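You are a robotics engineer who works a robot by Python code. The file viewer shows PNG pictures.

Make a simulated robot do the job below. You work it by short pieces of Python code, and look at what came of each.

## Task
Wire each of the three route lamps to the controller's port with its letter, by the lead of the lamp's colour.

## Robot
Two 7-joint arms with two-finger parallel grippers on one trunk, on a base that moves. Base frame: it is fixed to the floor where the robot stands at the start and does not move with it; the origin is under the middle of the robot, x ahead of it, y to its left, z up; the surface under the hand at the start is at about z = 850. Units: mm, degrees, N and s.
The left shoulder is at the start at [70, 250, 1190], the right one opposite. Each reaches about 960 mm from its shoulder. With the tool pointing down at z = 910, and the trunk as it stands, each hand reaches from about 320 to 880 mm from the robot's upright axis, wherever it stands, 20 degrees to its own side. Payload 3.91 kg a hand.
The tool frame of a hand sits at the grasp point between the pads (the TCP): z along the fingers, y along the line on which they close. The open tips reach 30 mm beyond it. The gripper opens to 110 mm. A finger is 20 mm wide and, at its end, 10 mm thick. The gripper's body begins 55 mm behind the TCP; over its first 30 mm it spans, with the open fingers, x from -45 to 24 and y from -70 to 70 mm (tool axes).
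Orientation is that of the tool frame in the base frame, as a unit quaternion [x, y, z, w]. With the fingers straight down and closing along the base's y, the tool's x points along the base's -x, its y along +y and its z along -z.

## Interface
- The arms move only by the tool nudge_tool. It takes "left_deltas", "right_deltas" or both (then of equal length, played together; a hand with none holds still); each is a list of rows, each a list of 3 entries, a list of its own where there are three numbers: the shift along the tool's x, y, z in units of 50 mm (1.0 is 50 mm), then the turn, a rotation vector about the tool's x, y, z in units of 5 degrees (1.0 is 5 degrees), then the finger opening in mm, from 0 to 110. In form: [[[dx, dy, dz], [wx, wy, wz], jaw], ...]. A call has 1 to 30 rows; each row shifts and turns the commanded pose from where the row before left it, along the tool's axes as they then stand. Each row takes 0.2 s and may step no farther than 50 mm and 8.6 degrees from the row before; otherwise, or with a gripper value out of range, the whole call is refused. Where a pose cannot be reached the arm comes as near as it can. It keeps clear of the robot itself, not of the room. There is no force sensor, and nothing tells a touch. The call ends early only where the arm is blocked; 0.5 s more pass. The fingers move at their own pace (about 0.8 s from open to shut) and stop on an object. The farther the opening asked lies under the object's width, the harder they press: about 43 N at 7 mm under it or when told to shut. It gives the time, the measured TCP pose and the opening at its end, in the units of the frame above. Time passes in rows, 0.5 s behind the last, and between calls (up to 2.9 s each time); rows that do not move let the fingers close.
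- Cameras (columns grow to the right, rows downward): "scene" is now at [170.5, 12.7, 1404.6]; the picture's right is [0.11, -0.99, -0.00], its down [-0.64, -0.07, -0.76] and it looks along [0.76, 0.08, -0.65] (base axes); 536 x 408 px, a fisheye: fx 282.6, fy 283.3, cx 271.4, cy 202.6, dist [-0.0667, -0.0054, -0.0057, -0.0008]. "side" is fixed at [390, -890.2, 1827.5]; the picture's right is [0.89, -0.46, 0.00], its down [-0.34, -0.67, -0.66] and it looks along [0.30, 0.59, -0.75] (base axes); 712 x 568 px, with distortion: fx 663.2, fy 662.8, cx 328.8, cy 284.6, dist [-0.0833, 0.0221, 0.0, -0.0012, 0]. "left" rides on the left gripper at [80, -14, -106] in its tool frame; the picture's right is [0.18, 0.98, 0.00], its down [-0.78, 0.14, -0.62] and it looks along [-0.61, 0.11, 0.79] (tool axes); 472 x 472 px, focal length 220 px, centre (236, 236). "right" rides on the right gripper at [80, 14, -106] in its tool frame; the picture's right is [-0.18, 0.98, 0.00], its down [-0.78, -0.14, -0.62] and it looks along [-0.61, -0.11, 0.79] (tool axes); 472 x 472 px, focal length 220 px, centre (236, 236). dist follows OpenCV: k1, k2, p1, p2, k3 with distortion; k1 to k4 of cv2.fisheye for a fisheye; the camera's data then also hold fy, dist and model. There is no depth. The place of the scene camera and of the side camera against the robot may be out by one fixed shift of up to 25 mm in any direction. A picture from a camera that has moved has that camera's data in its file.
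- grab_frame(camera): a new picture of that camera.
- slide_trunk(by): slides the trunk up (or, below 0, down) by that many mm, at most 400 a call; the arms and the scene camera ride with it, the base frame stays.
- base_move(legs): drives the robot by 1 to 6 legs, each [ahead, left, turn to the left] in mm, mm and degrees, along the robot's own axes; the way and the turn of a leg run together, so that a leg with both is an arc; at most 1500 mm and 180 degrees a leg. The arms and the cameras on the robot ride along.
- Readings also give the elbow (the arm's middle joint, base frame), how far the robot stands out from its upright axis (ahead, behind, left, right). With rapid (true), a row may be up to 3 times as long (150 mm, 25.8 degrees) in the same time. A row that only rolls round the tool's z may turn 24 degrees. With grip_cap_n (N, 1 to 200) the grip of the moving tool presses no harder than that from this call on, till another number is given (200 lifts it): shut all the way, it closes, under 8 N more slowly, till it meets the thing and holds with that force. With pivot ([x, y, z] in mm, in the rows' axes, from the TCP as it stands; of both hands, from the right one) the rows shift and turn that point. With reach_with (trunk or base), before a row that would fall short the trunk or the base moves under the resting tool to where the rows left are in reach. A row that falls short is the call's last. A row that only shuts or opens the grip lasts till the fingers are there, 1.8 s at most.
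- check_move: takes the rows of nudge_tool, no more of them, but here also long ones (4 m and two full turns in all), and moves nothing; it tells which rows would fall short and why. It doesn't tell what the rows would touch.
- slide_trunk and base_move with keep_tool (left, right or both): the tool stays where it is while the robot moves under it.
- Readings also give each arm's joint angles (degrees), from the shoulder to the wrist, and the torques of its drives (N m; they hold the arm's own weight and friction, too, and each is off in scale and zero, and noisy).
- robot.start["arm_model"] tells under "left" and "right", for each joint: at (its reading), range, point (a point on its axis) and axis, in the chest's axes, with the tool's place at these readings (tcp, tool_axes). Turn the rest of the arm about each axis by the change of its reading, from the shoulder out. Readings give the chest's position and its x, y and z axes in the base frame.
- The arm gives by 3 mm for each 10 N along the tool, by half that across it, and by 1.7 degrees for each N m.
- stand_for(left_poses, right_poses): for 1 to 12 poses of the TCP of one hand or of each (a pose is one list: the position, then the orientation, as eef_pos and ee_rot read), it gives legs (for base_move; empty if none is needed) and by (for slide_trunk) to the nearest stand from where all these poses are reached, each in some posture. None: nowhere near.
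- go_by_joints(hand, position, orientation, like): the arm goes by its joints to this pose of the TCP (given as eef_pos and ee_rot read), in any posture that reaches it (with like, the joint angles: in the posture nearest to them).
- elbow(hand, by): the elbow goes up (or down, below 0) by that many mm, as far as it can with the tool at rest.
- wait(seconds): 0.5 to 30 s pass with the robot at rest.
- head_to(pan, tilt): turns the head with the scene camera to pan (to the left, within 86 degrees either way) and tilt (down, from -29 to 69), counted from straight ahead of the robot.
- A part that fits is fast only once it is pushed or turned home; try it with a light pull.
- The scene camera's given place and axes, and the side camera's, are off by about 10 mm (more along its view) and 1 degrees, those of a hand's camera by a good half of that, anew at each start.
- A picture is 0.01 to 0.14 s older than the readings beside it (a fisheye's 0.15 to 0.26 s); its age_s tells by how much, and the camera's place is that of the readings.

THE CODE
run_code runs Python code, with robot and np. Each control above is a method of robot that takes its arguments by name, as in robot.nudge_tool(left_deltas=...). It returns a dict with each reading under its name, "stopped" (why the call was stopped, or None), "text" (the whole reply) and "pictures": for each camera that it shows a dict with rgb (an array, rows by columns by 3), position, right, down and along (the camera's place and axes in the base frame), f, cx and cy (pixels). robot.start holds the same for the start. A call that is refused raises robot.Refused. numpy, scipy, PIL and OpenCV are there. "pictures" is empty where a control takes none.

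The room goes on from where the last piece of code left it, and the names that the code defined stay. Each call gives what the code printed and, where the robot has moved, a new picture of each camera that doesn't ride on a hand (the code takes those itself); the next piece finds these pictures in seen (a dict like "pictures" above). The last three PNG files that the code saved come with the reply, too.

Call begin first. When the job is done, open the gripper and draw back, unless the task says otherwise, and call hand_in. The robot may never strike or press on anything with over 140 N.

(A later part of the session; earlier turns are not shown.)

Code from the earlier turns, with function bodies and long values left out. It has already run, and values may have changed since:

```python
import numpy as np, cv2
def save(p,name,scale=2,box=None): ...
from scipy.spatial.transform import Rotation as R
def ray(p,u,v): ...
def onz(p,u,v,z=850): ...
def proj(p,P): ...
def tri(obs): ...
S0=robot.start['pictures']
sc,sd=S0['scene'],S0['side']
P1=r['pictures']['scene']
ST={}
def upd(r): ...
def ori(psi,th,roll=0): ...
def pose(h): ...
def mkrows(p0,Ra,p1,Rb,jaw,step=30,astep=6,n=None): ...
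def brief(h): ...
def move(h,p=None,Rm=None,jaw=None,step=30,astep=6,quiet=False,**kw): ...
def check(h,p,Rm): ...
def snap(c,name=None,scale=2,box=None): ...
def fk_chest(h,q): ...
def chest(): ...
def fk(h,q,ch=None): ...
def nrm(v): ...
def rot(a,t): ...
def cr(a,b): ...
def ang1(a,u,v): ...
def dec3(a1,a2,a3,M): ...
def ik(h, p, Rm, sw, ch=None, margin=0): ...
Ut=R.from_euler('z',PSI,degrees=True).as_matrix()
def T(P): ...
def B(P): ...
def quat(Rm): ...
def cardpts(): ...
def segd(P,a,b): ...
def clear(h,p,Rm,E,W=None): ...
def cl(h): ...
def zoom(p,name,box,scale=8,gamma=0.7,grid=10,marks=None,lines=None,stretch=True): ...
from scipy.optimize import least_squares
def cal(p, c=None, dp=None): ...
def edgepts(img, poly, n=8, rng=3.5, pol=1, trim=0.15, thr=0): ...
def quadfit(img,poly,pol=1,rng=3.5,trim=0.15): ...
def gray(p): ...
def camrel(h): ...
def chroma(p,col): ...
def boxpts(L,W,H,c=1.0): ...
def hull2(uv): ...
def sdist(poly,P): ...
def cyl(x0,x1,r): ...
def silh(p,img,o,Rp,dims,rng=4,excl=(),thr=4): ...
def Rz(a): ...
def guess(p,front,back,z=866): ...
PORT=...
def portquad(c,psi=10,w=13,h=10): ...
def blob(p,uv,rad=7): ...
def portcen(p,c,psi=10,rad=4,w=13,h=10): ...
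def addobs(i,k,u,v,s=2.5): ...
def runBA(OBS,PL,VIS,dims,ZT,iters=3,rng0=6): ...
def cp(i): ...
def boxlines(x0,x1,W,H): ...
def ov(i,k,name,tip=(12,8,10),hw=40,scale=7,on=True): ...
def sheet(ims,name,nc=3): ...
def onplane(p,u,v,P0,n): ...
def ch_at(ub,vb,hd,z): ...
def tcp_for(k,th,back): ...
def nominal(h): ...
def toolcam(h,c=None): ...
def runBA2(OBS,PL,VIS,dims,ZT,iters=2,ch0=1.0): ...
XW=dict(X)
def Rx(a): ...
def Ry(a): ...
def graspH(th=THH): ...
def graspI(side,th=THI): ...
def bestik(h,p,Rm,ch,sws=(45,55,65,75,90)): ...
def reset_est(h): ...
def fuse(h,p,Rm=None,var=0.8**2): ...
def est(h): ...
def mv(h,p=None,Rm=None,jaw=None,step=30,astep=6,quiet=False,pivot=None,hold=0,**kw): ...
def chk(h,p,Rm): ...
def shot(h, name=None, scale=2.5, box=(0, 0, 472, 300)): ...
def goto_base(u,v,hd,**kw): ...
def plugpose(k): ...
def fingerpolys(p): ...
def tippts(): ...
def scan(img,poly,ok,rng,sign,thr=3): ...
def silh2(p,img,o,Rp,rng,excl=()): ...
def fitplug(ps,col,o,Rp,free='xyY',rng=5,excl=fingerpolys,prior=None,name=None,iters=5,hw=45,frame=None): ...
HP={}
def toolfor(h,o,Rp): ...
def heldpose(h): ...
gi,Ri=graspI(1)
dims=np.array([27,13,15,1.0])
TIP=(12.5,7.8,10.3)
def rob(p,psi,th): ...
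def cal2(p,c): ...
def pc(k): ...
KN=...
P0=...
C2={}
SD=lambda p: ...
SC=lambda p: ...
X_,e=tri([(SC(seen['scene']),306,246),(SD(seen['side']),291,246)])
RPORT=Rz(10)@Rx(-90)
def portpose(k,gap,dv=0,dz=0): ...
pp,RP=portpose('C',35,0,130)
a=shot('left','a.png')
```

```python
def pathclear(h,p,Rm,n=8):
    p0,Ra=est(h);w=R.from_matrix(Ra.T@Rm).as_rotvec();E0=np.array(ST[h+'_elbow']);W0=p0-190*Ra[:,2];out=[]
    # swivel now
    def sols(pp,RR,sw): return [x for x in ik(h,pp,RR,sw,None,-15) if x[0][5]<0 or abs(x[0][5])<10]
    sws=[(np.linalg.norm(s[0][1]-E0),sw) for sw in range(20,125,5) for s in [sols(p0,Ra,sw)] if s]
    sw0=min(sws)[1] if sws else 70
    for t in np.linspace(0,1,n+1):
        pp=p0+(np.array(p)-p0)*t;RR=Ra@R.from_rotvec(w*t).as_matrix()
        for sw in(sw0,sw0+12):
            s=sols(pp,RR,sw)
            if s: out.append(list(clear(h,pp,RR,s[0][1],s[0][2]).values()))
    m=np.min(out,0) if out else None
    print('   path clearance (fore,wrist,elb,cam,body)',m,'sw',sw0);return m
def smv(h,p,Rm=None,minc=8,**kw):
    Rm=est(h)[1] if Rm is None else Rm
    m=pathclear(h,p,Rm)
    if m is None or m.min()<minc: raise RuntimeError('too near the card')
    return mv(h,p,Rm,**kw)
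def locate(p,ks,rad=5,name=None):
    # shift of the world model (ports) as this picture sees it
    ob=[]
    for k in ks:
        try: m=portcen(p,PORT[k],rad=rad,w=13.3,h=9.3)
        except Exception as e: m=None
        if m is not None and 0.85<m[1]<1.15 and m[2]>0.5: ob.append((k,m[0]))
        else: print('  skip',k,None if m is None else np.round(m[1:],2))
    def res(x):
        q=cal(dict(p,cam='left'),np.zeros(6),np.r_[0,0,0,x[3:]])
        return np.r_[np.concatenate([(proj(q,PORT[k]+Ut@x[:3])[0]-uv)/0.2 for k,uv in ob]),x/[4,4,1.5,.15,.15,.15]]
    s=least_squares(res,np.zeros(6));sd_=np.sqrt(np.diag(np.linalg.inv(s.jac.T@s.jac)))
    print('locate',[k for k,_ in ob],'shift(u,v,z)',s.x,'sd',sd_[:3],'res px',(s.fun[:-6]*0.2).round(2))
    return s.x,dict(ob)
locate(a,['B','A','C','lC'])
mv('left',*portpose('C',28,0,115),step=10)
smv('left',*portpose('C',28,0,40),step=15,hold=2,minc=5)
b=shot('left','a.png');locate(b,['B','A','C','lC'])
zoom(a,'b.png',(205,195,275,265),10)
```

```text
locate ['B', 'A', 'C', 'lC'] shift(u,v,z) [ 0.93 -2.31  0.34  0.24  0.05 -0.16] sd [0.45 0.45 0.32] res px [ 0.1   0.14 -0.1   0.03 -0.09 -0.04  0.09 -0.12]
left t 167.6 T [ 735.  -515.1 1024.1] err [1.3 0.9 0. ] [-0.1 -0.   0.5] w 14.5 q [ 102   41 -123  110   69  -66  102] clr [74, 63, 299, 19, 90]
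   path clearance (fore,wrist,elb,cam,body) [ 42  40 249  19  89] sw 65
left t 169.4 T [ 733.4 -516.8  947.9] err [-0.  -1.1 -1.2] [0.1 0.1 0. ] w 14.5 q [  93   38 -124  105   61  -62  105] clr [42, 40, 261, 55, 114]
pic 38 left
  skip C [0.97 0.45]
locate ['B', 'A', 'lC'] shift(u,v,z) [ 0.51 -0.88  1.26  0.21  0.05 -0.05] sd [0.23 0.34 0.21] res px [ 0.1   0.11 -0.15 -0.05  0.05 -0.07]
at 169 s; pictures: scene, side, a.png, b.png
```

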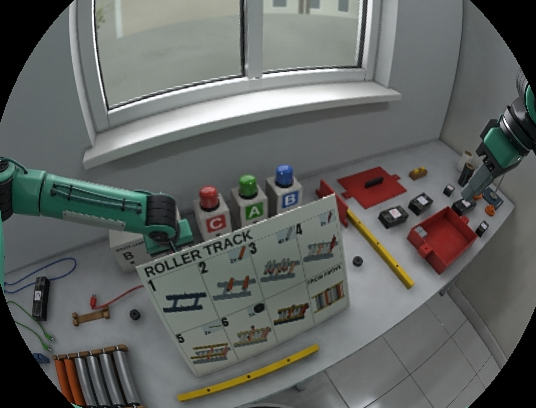

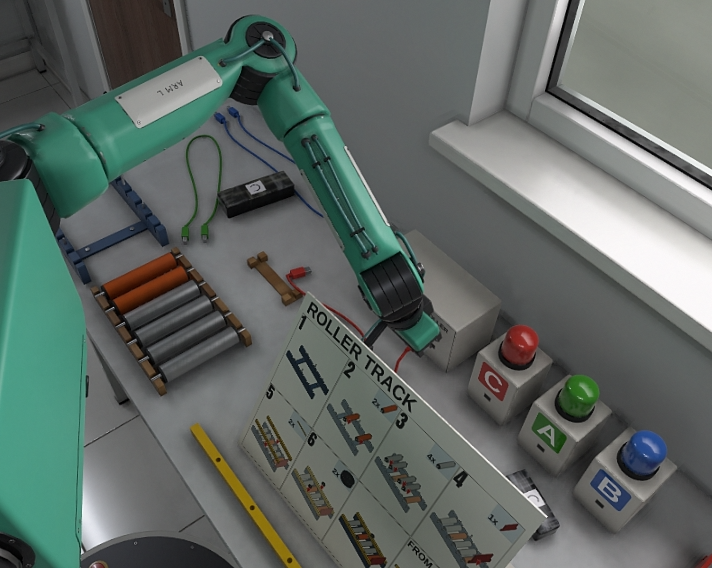

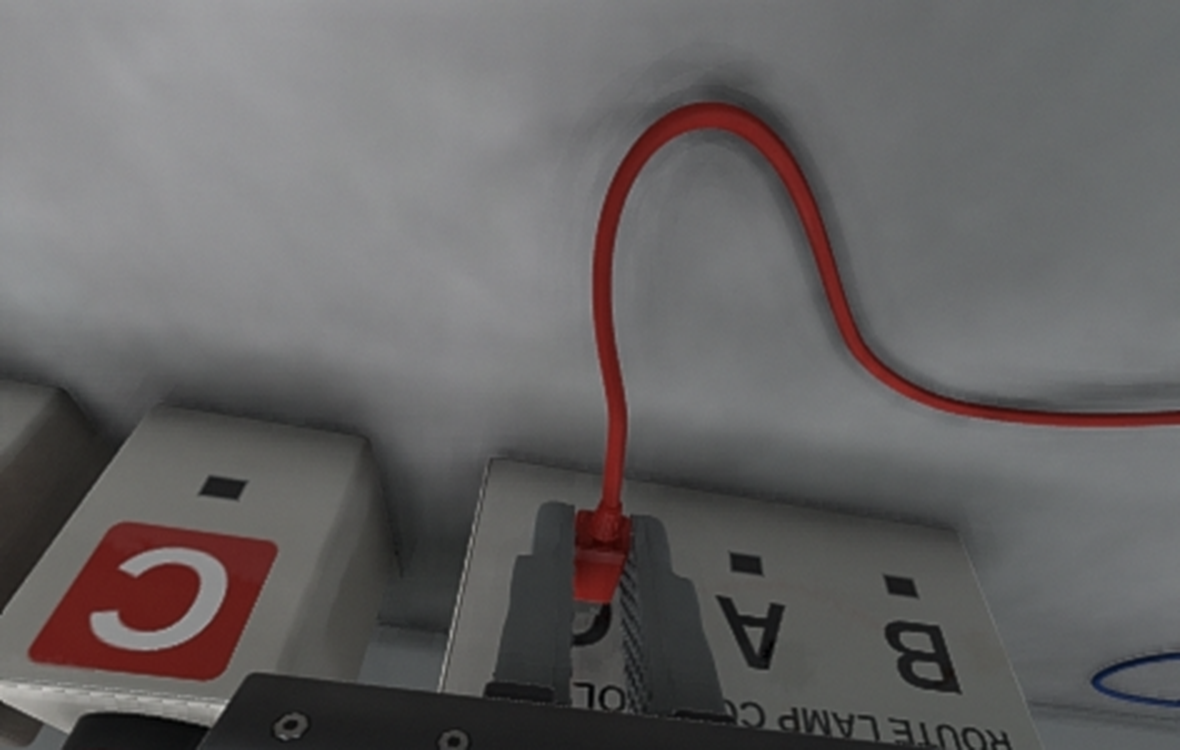

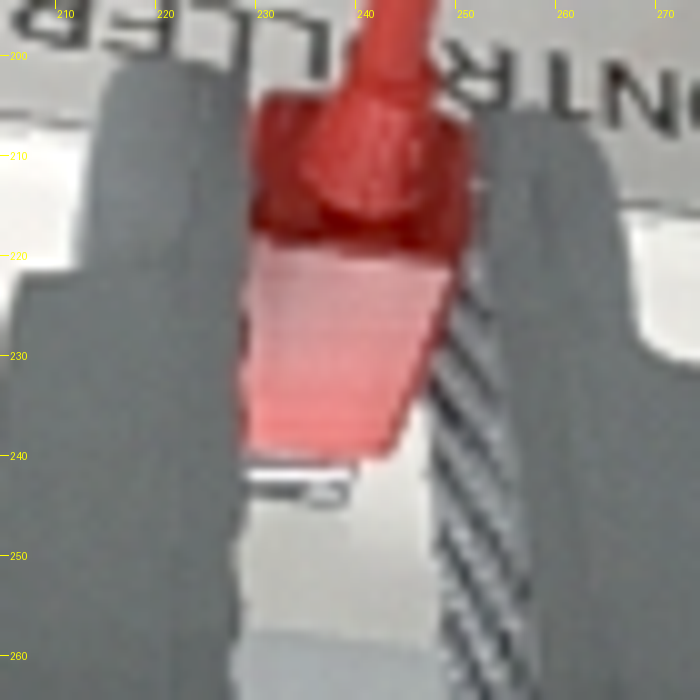

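```python
def inhand(p,col,name=None):
    ot,Rt=HP['left'];o=p['tp']+p['tR']@ot;Rp=p['tR']@Rt
    def ex(q):
        w=q['w']/2;return [hull2(proj(q,np.array([[x,-(w+y),z] for x in(-10,10) for y in(0,12) for z in(30,-55)],float)@q['tR'].T+q['tp']))]
    o2,R2=fitplug([p],col,o,Rp,free='xyzQ',prior=[1,1,0.5,1.5],frame=Rp,excl=ex,rng=3,name=name,hw=30)
    return p['tR'].T@(o2-p['tp']),p['tR'].T@R2
for p in (a,b): print(inhand(p,'r'))
smv('left',*portpose('C',20.5,-1,1),step=10,hold=2)
c_=shot('left','a.png');sh,ob=locate(c_,['B','A','lC'])
def overlay(p,k,sh,name,hw=30):
    ot,Rt=HP['left'];o=p['tp']+p['tR']@ot;Rp=p['tR']@Rt
    q=cal(dict(p,cam='left'),np.zeros(6),np.r_[0,0,0,sh[3:]])
    Q=proj(q,portquad(PORT[k]+Ut@sh[:3],w=13.3,h=9.3));L=[np.vstack([Q,Q[:1]])]
    L+=[proj(p,l@Rp.T+o) for l in boxlines(0,*TIP)[4:]]+[proj(p,l@Rp.T+o) for l in boxlines(-dims[0],0,dims[1],dims[2])]
    uv=proj(p,o)[0];bx=(uv[0]-hw,uv[1]-hw,uv[0]+hw,uv[1]+hw)
    sheet([zoom(p,name,bx,360/hw,lines=L),zoom(p,name,bx,360/hw)],name,2)
    d=T(q['tp']+R.from_rotvec(np.radians(sh[3:])).as_matrix()@(o-p['tp']))-T(PORT[k])-sh[:3]
    print('plug face minus port (u,v,z)',d,'turn',np.degrees(R.from_matrix(Ut.T@Rp@RPORT.T@Ut).as_rotvec())+T(sh[3:]));return d
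d=overlay(c_,'C',sh,'b.png')
```

```text
fit xyzQ [-0.18 -0.91  0.09 -1.01] sd [0.8  0.51 0.19 1.1 ] n [(33, 0)] rms 0.27
(array([-15.65,   0.09,  26.72]), array([[-0.95,  0.33, -0.  ],
       [-0.  ,  0.  ,  1.  ],
       [ 0.33,  0.95, -0.  ]]))
fit xyzQ [-0.22 -0.94  0.07 -1.5 ] sd [0.81 0.51 0.19 1.16] n [(34, 0)] rms 0.2
(array([-15.62,   0.07,  26.69]), array([[-0.95,  0.32, -0.  ],
       [ 0.  ,  0.  ,  1.  ],
       [ 0.32,  0.95, -0.  ]]))
   path clearance (fore,wrist,elb,cam,body) [ 42  40 231  55 113] sw 65
left t 170.7 T [ 742.  -515.9  909.7] err [ 0.7  1.  -0.4] [0.1 0.1 0. ] w 14.5 q [  90   37 -124  101   58  -60  104] clr [50, 54, 238, 81, 140]
pic 39 left
locate ['B', 'A', 'lC'] shift(u,v,z) [-0.3  -1.57  0.56  0.28  0.05 -0.08] sd [0.16 0.27 0.16] res px [ 0.05  0.14 -0.08 -0.06  0.03 -0.07]
plug face minus port (u,v,z) [-19.79   0.71   0.47] turn [ 0.28  0.06 -0.08]
at 171 s; pictures: scene, side, a.png, b.png
```

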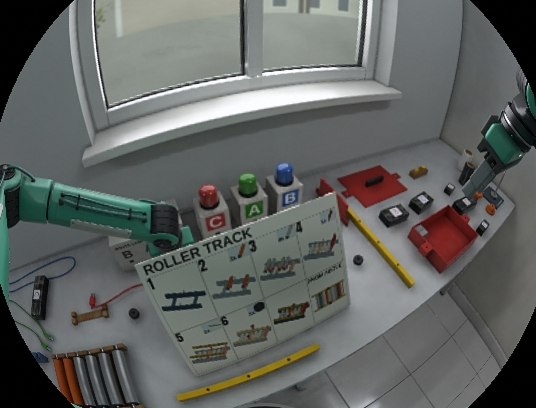

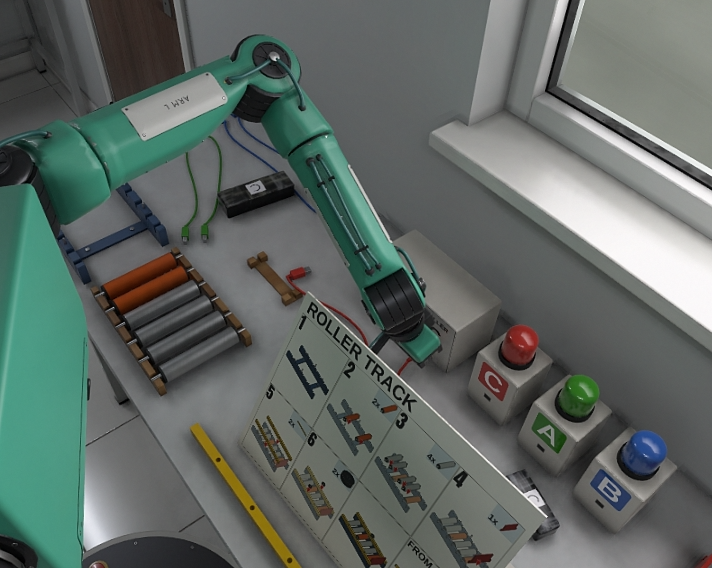

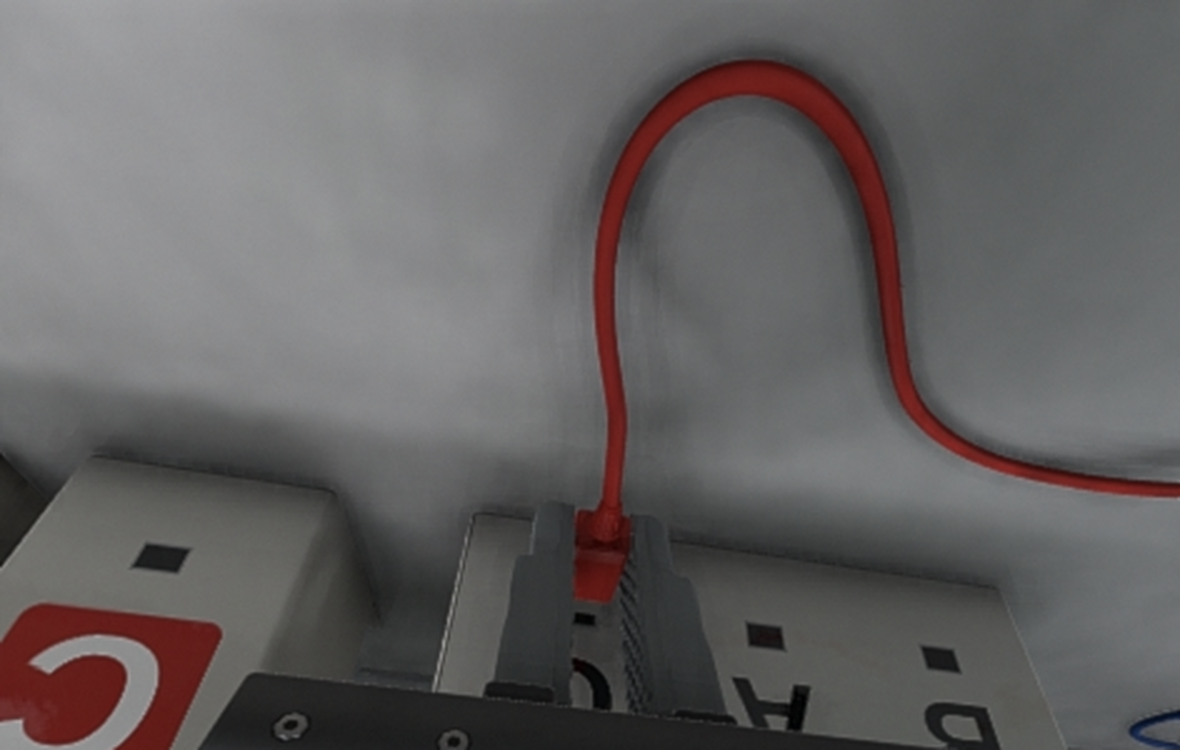

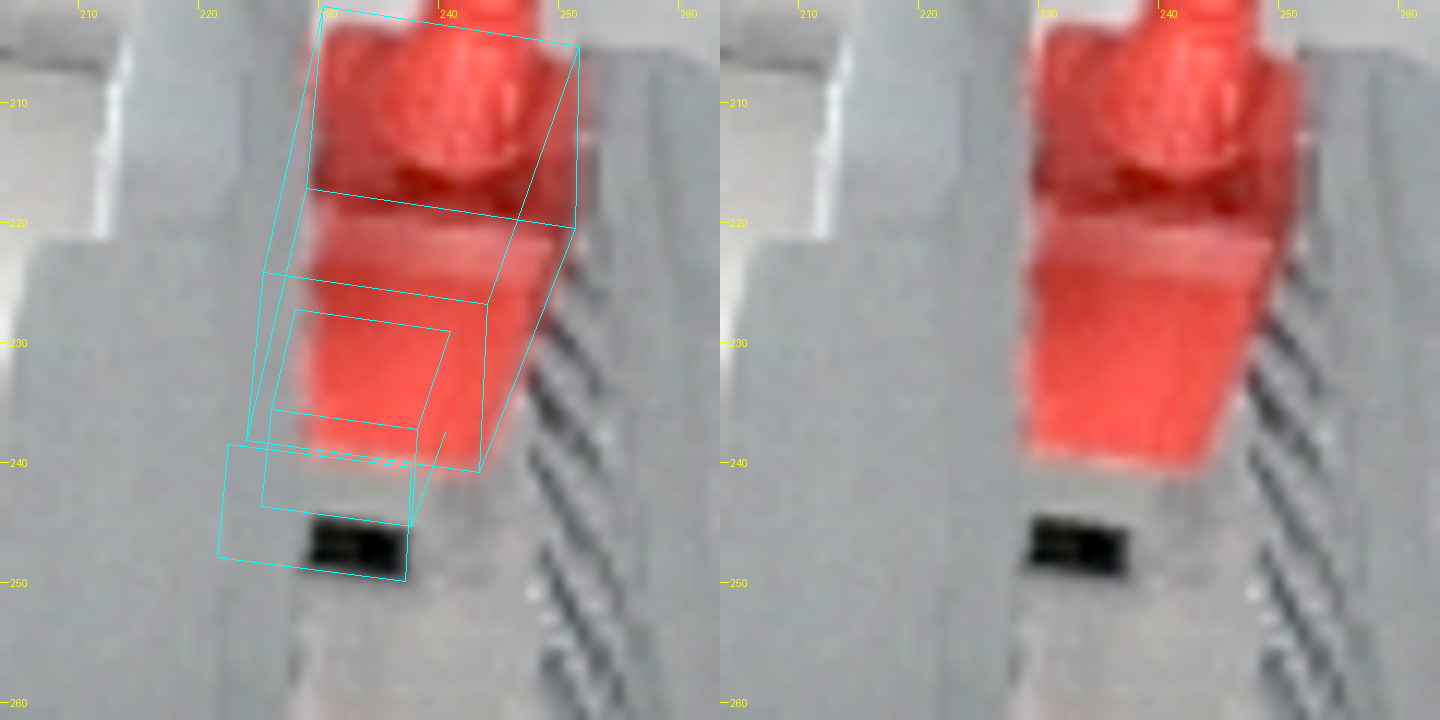

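```python
ot,Rt=inhand(c_,'r');o0,R0_=-Ri.T@gi,Ri.T
HP['left']=((ot*0.75+o0*0.25),R.from_matrix([Rt,R0_]).mean().as_matrix())
d=overlay(c_,'C',sh,'b.png')
def rel(du,dv,dz,**kw):
    p,Rm=est('left');kw.setdefault('step',2);kw.setdefault('hold',2);return mv('left',p+Ut@np.array([du,dv,dz]),Rm,**kw)
def look(k,ks,name='b.png',full=None):
    p=shot('left',full);sh,ob=locate(p,ks);return overlay(p,k,sh,name)
rel(-14-d[0],-d[1],-d[2])
d=look('C',['B','A','lC'])
```

```text
fit xyzQ [-0.24 -0.83  0.12 -1.44] sd [0.8  0.51 0.19 1.15] n [(34, 0)] rms 0.16
plug face minus port (u,v,z) [-19.97   0.8    1.1 ] turn [ 0.28 -0.66 -0.08]
left t 172.0 T [ 748.8 -517.2  908.8] err [ 1.2  0.5 -0.2] [0.1 0.1 0. ] w 14.5 q [  89   37 -124  100   59  -59  104] clr [56, 61, 235, 88, 146]
pic 40 left
locate ['B', 'A', 'lC'] shift(u,v,z) [-0.16 -0.81 -0.06  0.25  0.04 -0.06] sd [0.15 0.26 0.15] res px [ 0.06  0.15 -0.09 -0.09  0.03 -0.05]
plug face minus port (u,v,z) [-13.7   -0.86   0.56] turn [ 0.3  -0.6  -0.01]
at 172 s; pictures: scene, side, b.png
```

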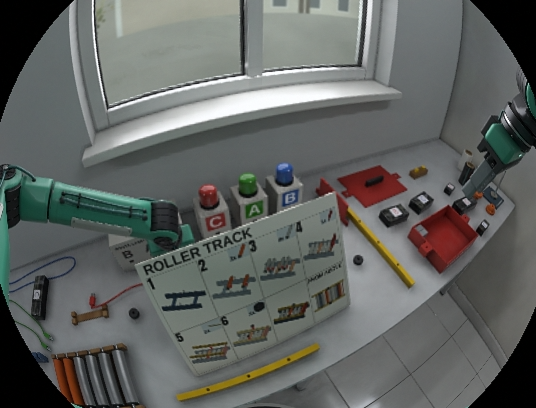

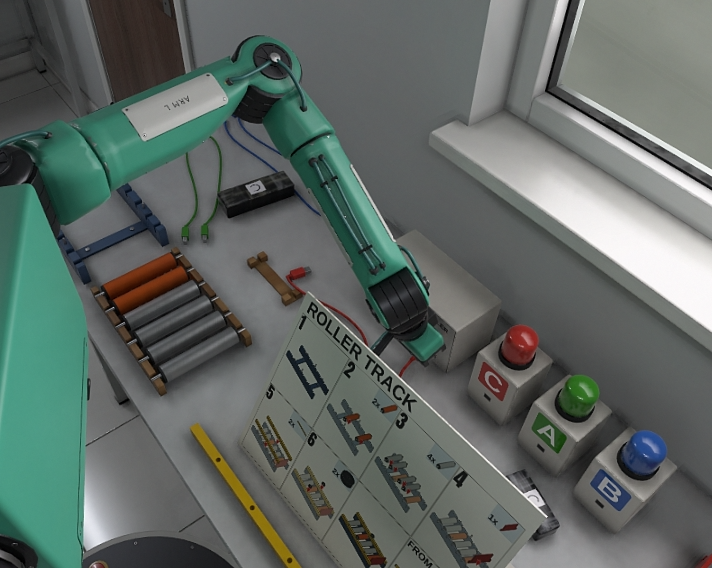

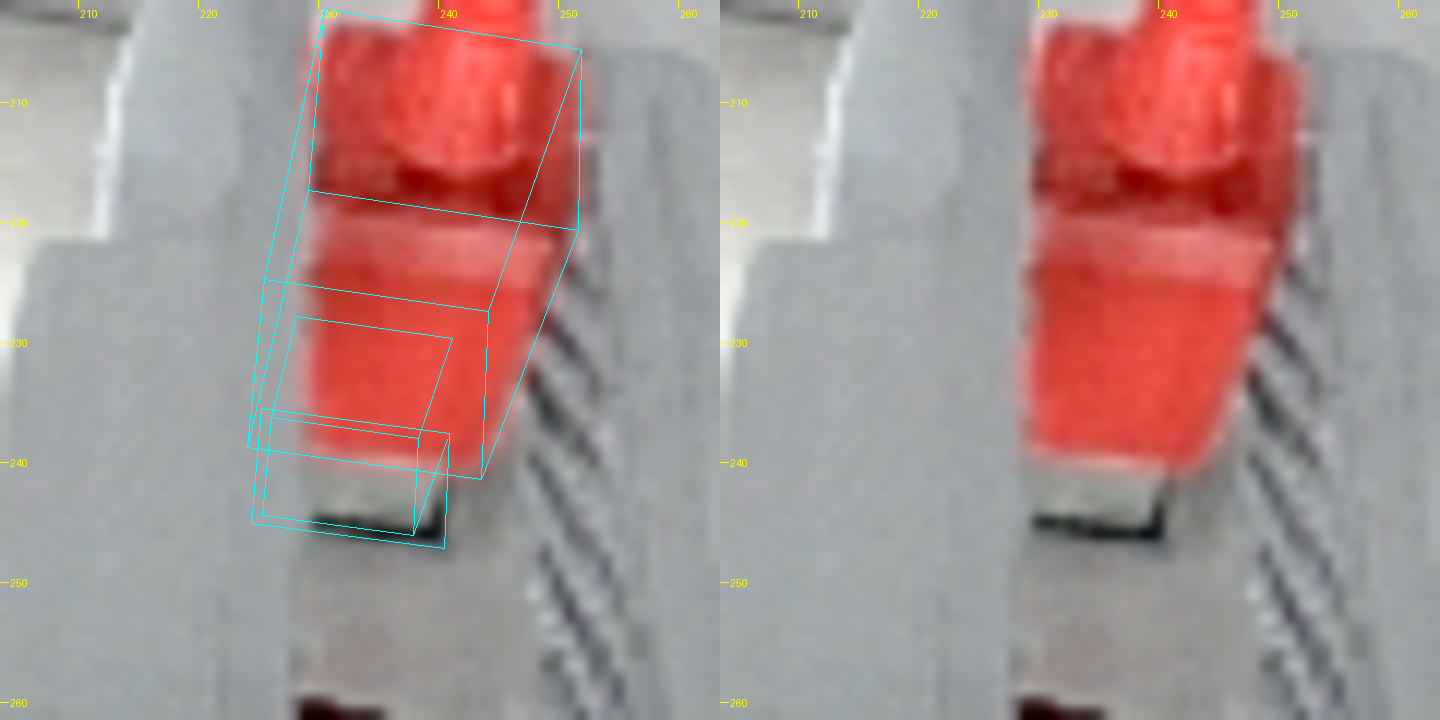

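```python
rel(0.3,0.6,-0.5)
d=look('C',['B','A','lC'],'a.png')
rel(4,-d[1]*0.5,-d[2]*0.5,step=1.5)
d=look('C',['B','A','lC'],'b.png');print(ST['left_joint torques'])
```

```text
left t 172.7 T [ 747.8 -518.4  907.5] err [-0.2 -1.5 -1. ] [-0. -0. -0.] w 14.5 q [  89   37 -124  100   59  -59  104] clr [55, 60, 235, 87, 146]
pic 41 left
locate ['B', 'A', 'lC'] shift(u,v,z) [-0.24 -0.89  0.01  0.27  0.05 -0.08] sd [0.15 0.26 0.15] res px [ 0.04  0.15 -0.07 -0.07  0.03 -0.06]
plug face minus port (u,v,z) [-13.54  -0.65  -0.17] turn [ 0.27 -0.59 -0.07]
left t 173.8 T [ 749.9 -516.7  909.2] err [-2.2  0.   0.8] [ 0.  -0.  -0.1] w 14.5 q [  89   37 -124  100   59  -59  103] clr [58, 62, 241, 89, 147]
pic 42 left
locate ['B', 'A', 'lC'] shift(u,v,z) [ 0.71 -1.25 -0.41  0.27  0.05 -0.05] sd [0.14 0.25 0.14] res px [ 0.08  0.17 -0.1  -0.11  0.03 -0.05]
plug face minus port (u,v,z) [-11.05   0.01   0.72] turn [ 0.27 -0.59 -0.1 ]
[18.49, 1.62, 10.59, -1.14, -0.54, -0.43, 0.12]
at 174 s; pictures: scene, side, a.png, b.png
```

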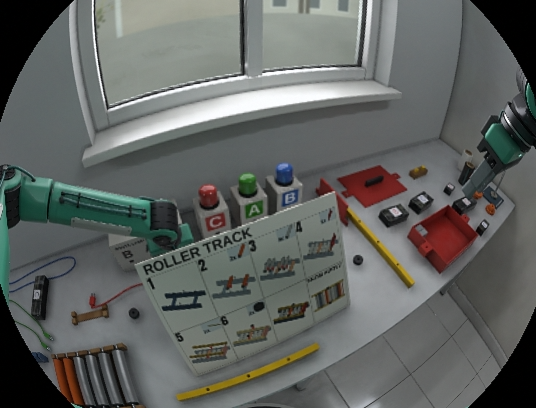

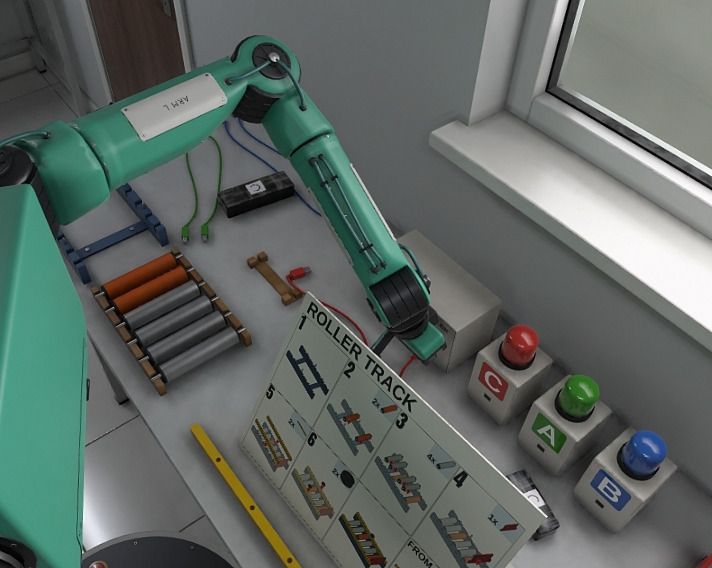

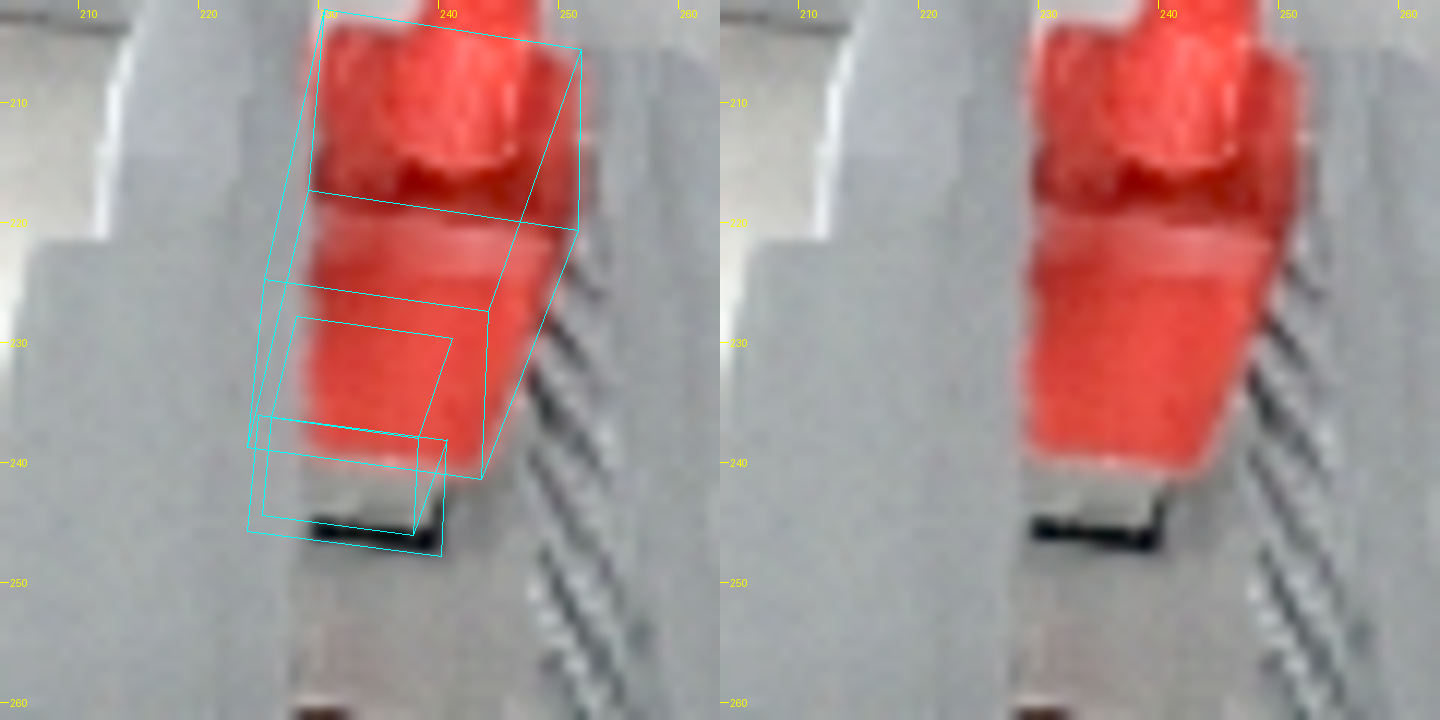

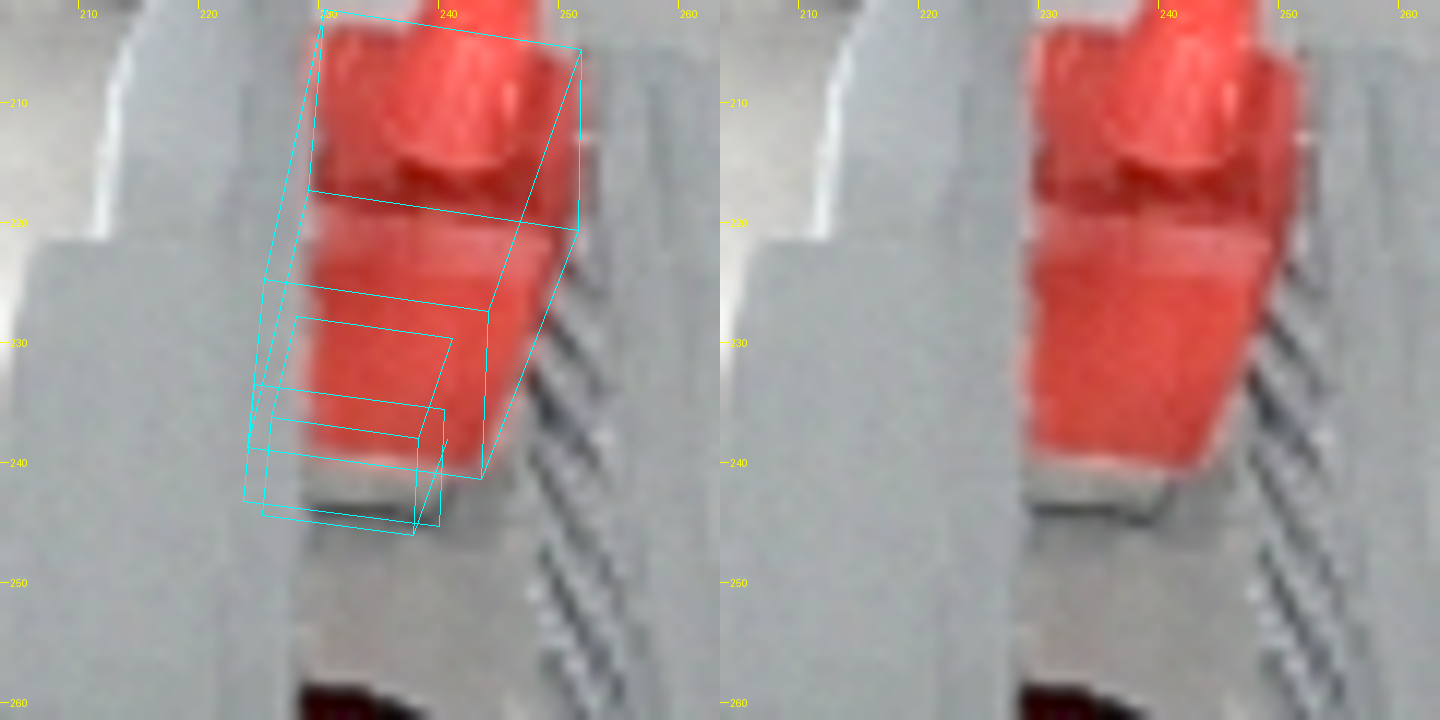

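```python
for i in range(2):
    d0=d.copy();rel(3,0,0,step=1.5)
    d=look('C',['B','A','lC'],'ab'[i]+'.png');print('progress',d-d0,ST['left_joint torques'])
    if d[0]-d0[0]<1: break
```

```text
left t 174.7 T [ 753.5 -517.   910.9] err [-1.  -0.1  2.1] [ 0.  -0.  -0.2] w 14.5 q [  89   37 -124   99   60  -59  102] clr [60, 65, 236, 91, 149]
pic 43 left
locate ['B', 'A', 'lC'] shift(u,v,z) [ 0.75 -1.39 -0.07  0.24  0.04 -0.09] sd [0.14 0.25 0.14] res px [ 0.03  0.15 -0.05 -0.09  0.02 -0.05]
plug face minus port (u,v,z) [-8.34  0.03  0.81] turn [ 0.25 -0.64 -0.2 ]
progress [2.7  0.02 0.08] [18.62, 1.97, 10.43, -1.39, -0.56, -0.66, 0.11]
left t 175.6 T [ 754.5 -516.3  909.5] err [-2.8  0.4  0.3] [0.1 0.2 0. ] w 14.5 q [  91   36 -126   99   61  -57  103] clr [61, 66, 236, 93, 151]
pic 44 left
locate ['B', 'A', 'lC'] shift(u,v,z) [ 1.53 -1.08  0.02  0.25  0.05 -0.04] sd [0.14 0.24 0.13] res px [ 0.07  0.14 -0.1  -0.08  0.03 -0.05]
plug face minus port (u,v,z) [-6.87 -0.12  0.84] turn [ 0.29 -0.54 -0.12]
progress [ 1.48 -0.15  0.03] [20.07, 2.37, 10.84, -2.43, -0.94, -0.59, 0.14]
at 176 s; pictures: scene, side, a.png, b.png
```

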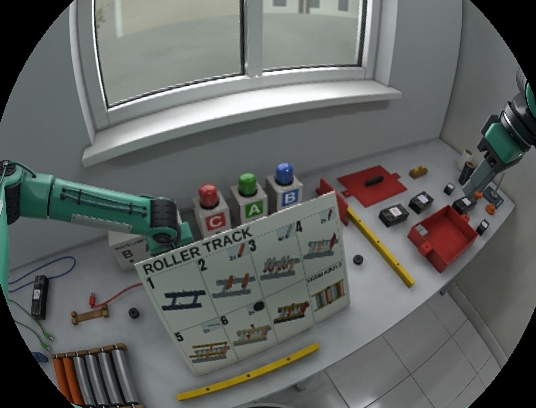

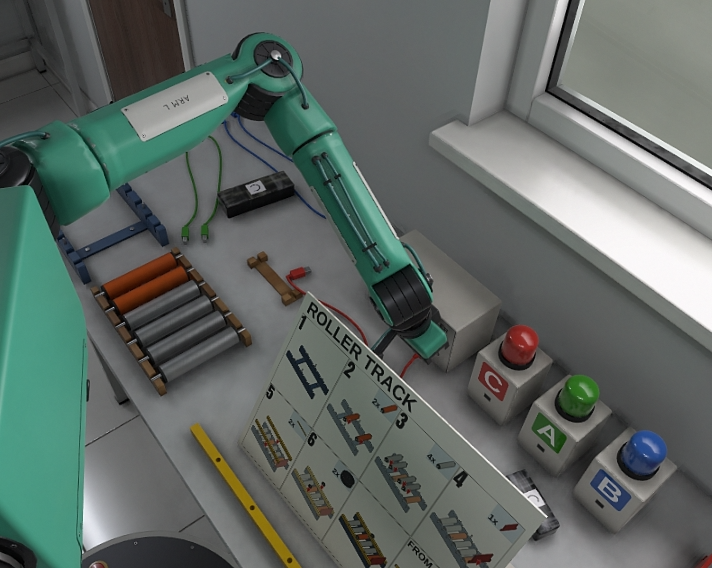

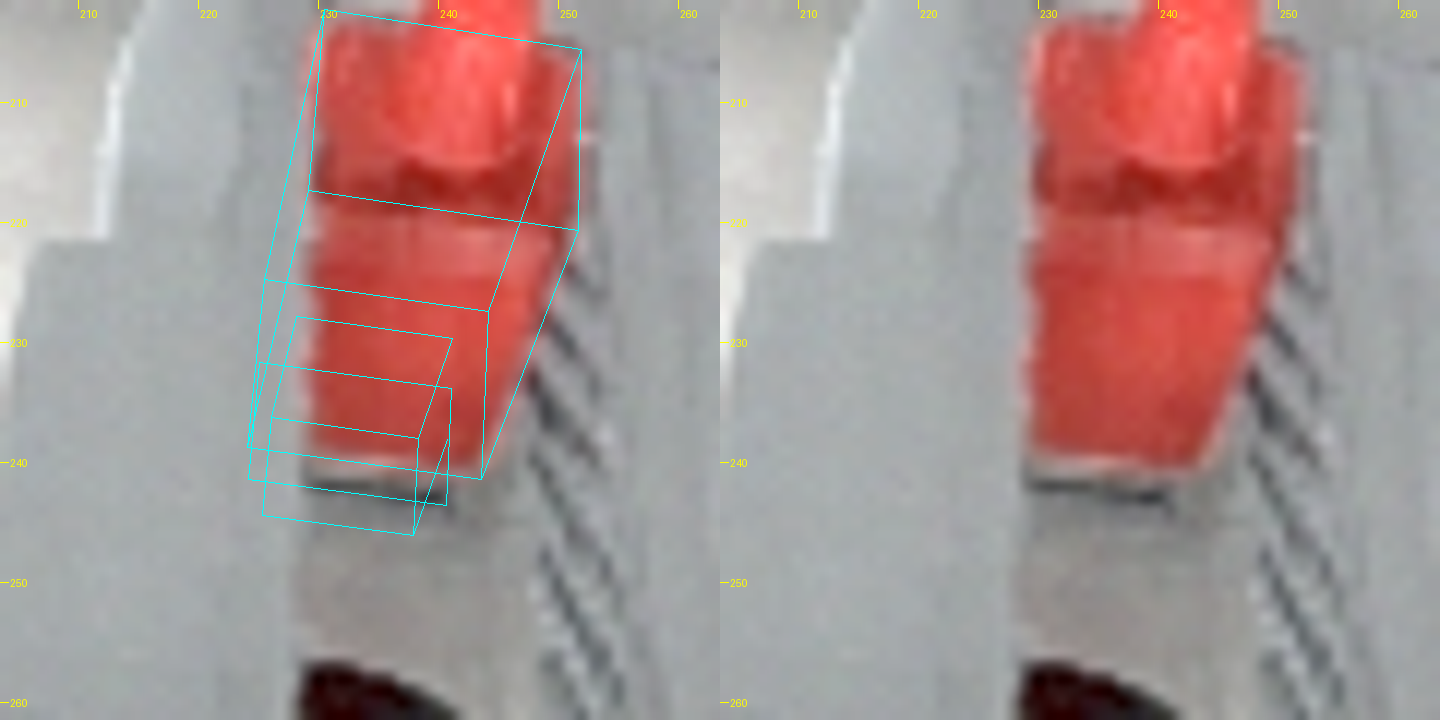

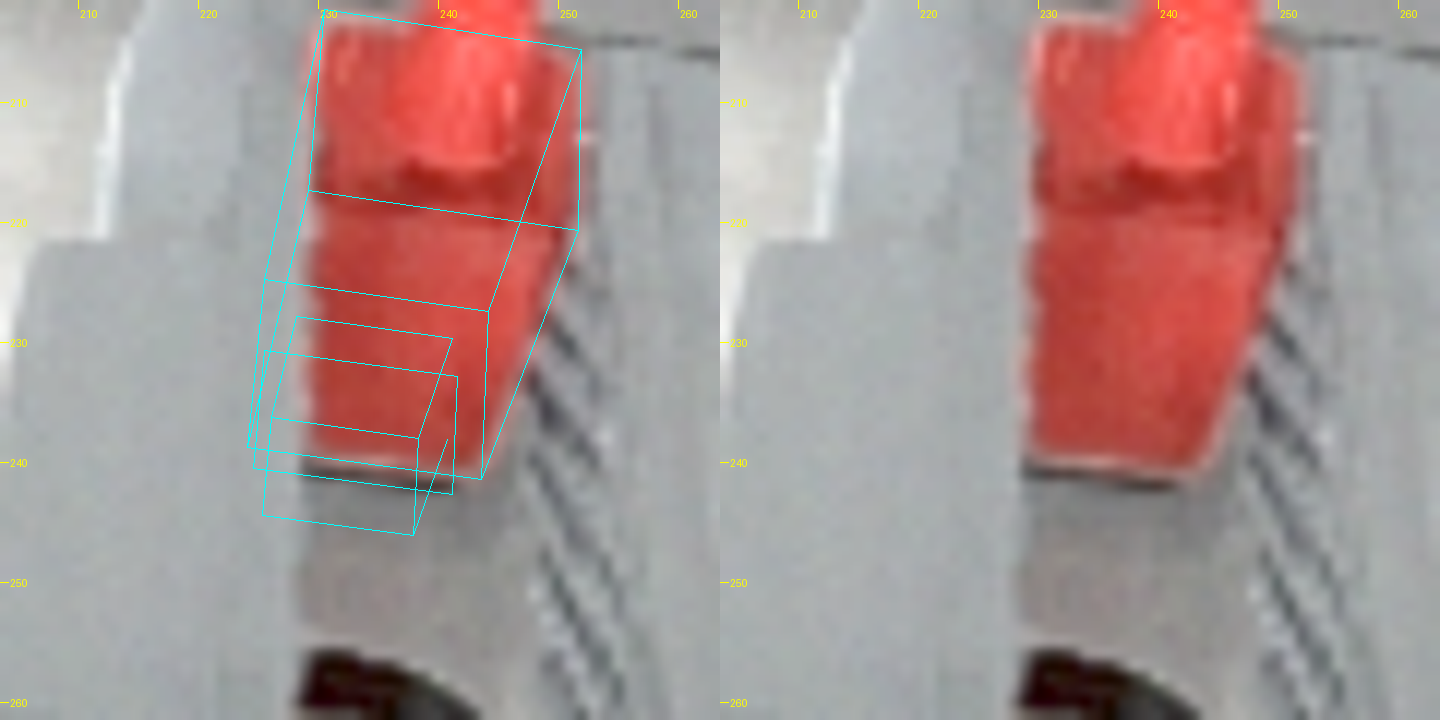

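```python
def force(tau0,h='left'):
    p,Rm,pts,axs=fk(h,ST[h+'_joint angles']);J=np.array([np.cross(a_,p+Rm[:,2]*25-c__) for a_,c__ in zip(axs,pts)])/1000
    dt=np.array(ST[h+'_joint torques'])-tau0;w=np.array([1,1,1,1,2,3,3.])
    return T(np.linalg.lstsq(J*w[:,None],dt*w,rcond=None)[0]).round(1)
tau0=np.array([18.49,1.62,10.59,-1.14,-0.54,-0.43,0.12]);print(force(tau0))
for i in range(3):
    d0=d.copy();rel(2,0,-0.25,step=1,quiet=True)
    d=look('C',['B','A','lC'],'b.png');print('progress',d-d0,'F',force(tau0),ST['left_joint torques'])
    if d[0]-d0[0]<0.3 or d[0]>-0.8: break
```

```text
[2.5 0.3 1. ]
pic 45 left
locate ['B', 'A', 'lC'] shift(u,v,z) [ 2.14 -1.09 -0.23  0.26  0.05 -0.06] sd [0.14 0.24 0.13] res px [ 0.06  0.14 -0.09 -0.08  0.02 -0.05]
plug face minus port (u,v,z) [-6.3  -0.19  0.85] turn [ 0.33 -0.46 -0.16]
progress [ 0.57 -0.07  0.01] F [ 7.7 -1.1 -2.5] [20.25, 2.67, 10.95, -5.21, -1.34, -0.53, 0.08]
pic 46 left
locate ['B', 'A', 'lC'] shift(u,v,z) [ 0.89 -1.14 -0.15  0.25  0.04 -0.03] sd [0.13 0.24 0.13] res px [ 0.08  0.14 -0.11 -0.08  0.03 -0.05]
plug face minus port (u,v,z) [-3.35 -0.35  0.93] turn [ 0.33 -0.46 -0.11]
progress [ 2.96 -0.16  0.08] F [ 6.  -1.9 -2.6] [19.81, 1.84, 10.84, -4.0, -1.25, -0.25, 0.09]
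pic 47 left
locate ['B', 'A', 'lC'] shift(u,v,z) [ 1.19 -1.3  -0.04  0.22  0.04 -0.03] sd [0.13 0.24 0.12] res px [ 0.07  0.12 -0.09 -0.07  0.03 -0.04]
plug face minus port (u,v,z) [-2.06 -0.35  0.96] turn [ 0.29 -0.4  -0.12]
progress [ 1.28 -0.    0.03] F [ 7.5 -0.7 -2. ] [20.42, 2.95, 10.84, -4.93, -1.48, -0.56, 0.11]
at 179 s; pictures: scene, side, b.png
```

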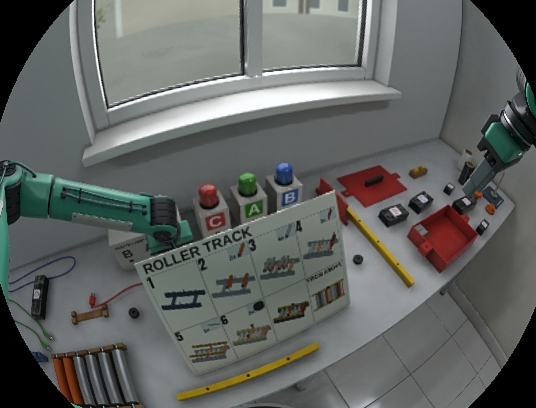

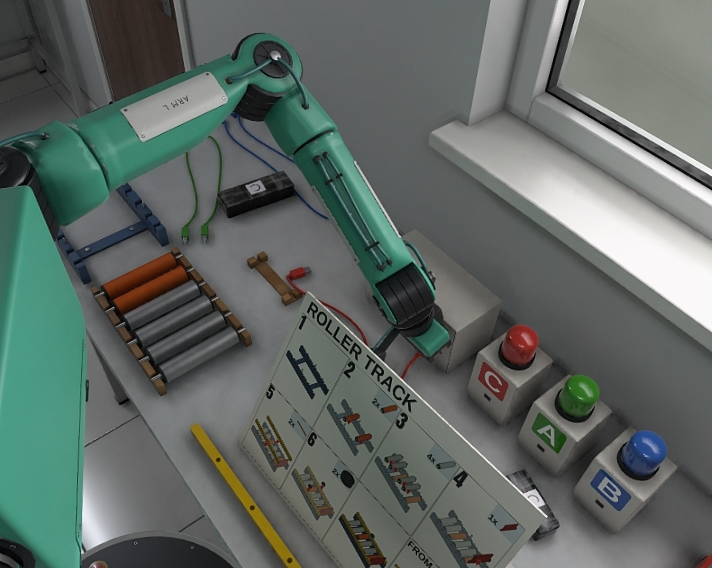

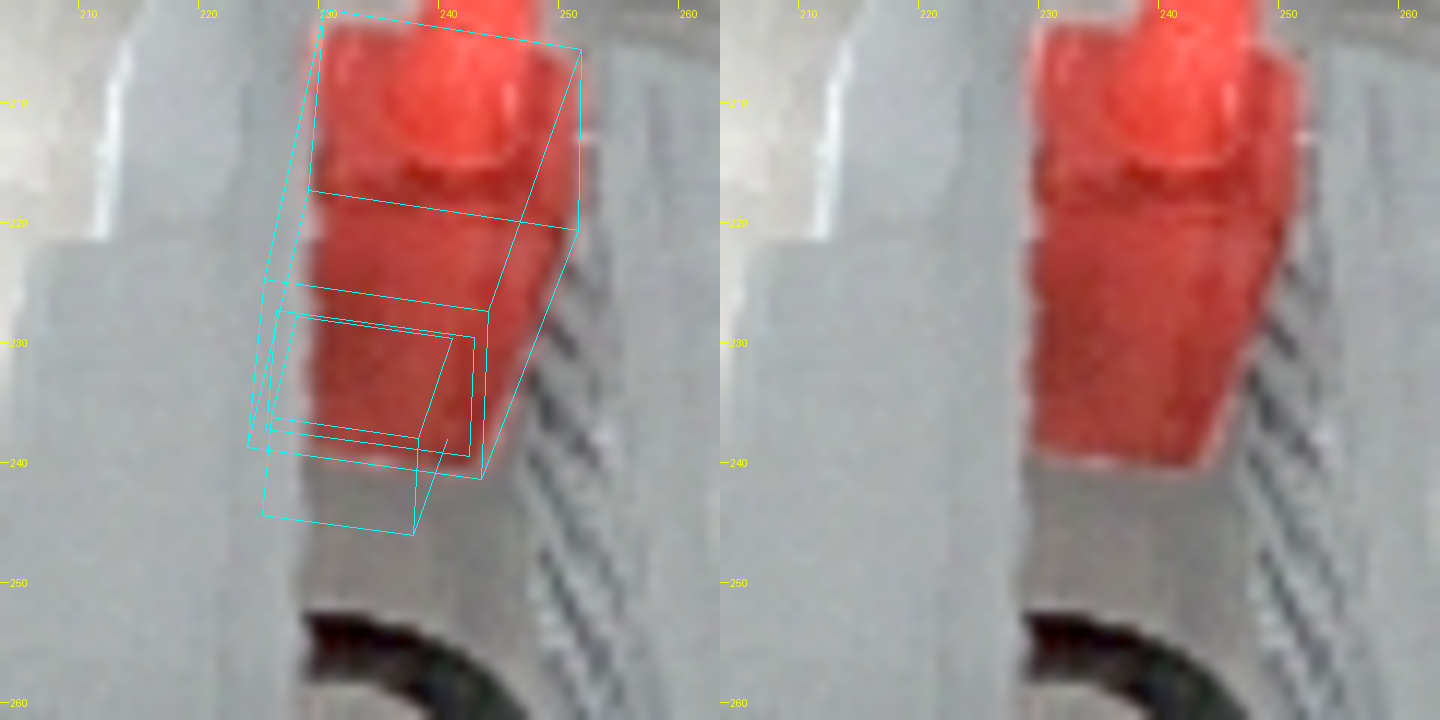

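```python
for i in range(4):
    d0=d.copy();rel(1.5,0.1,0.1,step=1,quiet=True)
    d=look('C',['B','A','lC'],'b.png');F=force(tau0);print('progress',d-d0,'F',F,ST['left_joint torques'])
    if F[0]>18: break
```

```text
pic 48 left
locate ['B', 'A', 'lC'] shift(u,v,z) [ 1.77 -1.22  0.    0.22  0.04 -0.03] sd [0.13 0.24 0.12] res px [ 0.07  0.13 -0.09 -0.08  0.03 -0.04]
plug face minus port (u,v,z) [-1.99 -0.38  1.  ] turn [ 0.25 -0.22 -0.16]
progress [ 0.07 -0.03  0.04] F [10.8  0.3 -2.2] [21.34, 3.95, 10.68, -6.79, -1.91, -0.95, 0.11]
pic 49 left
locate ['B', 'A', 'lC'] shift(u,v,z) [ 2.15 -0.93  0.15  0.21  0.04 -0.02] sd [0.13 0.24 0.12] res px [ 0.08  0.12 -0.1  -0.07  0.03 -0.04]
plug face minus port (u,v,z) [-1.93 -0.37  1.02] turn [ 0.29 -0.08 -0.14]
progress [0.06 0.01 0.02] F [13.  -0.9 -2.8] [21.96, 4.08, 11.29, -7.76, -2.21, -0.75, 0.09]
pic 50 left
locate ['B', 'A', 'lC'] shift(u,v,z) [ 2.4  -0.94  0.14  0.23  0.04 -0.04] sd [0.13 0.24 0.12] res px [ 0.07  0.12 -0.1  -0.07  0.03 -0.04]
plug face minus port (u,v,z) [-1.9  -0.39  1.05] turn [ 0.29  0.09 -0.18]
progress [ 0.04 -0.02  0.03] F [15.8 -0.5 -3.3] [22.72, 4.99, 11.2, -9.23, -2.6, -0.92, 0.09]
pic 51 left
locate ['B', 'A', 'lC'] shift(u,v,z) [ 2.54 -1.04  0.36  0.23  0.04 -0.02] sd [0.13 0.24 0.12] res px [ 0.08  0.12 -0.11 -0.07  0.03 -0.04]
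plug face minus port (u,v,z) [-1.85 -0.34  1.09] turn [ 0.27  0.27 -0.21]
progress [0.04 0.04 0.04] F [20.1 -0.4 -3.3] [24.09, 5.94, 11.85, -11.47, -3.28, -1.15, 0.09]
at 183 s; pictures: scene, side, b.png
```

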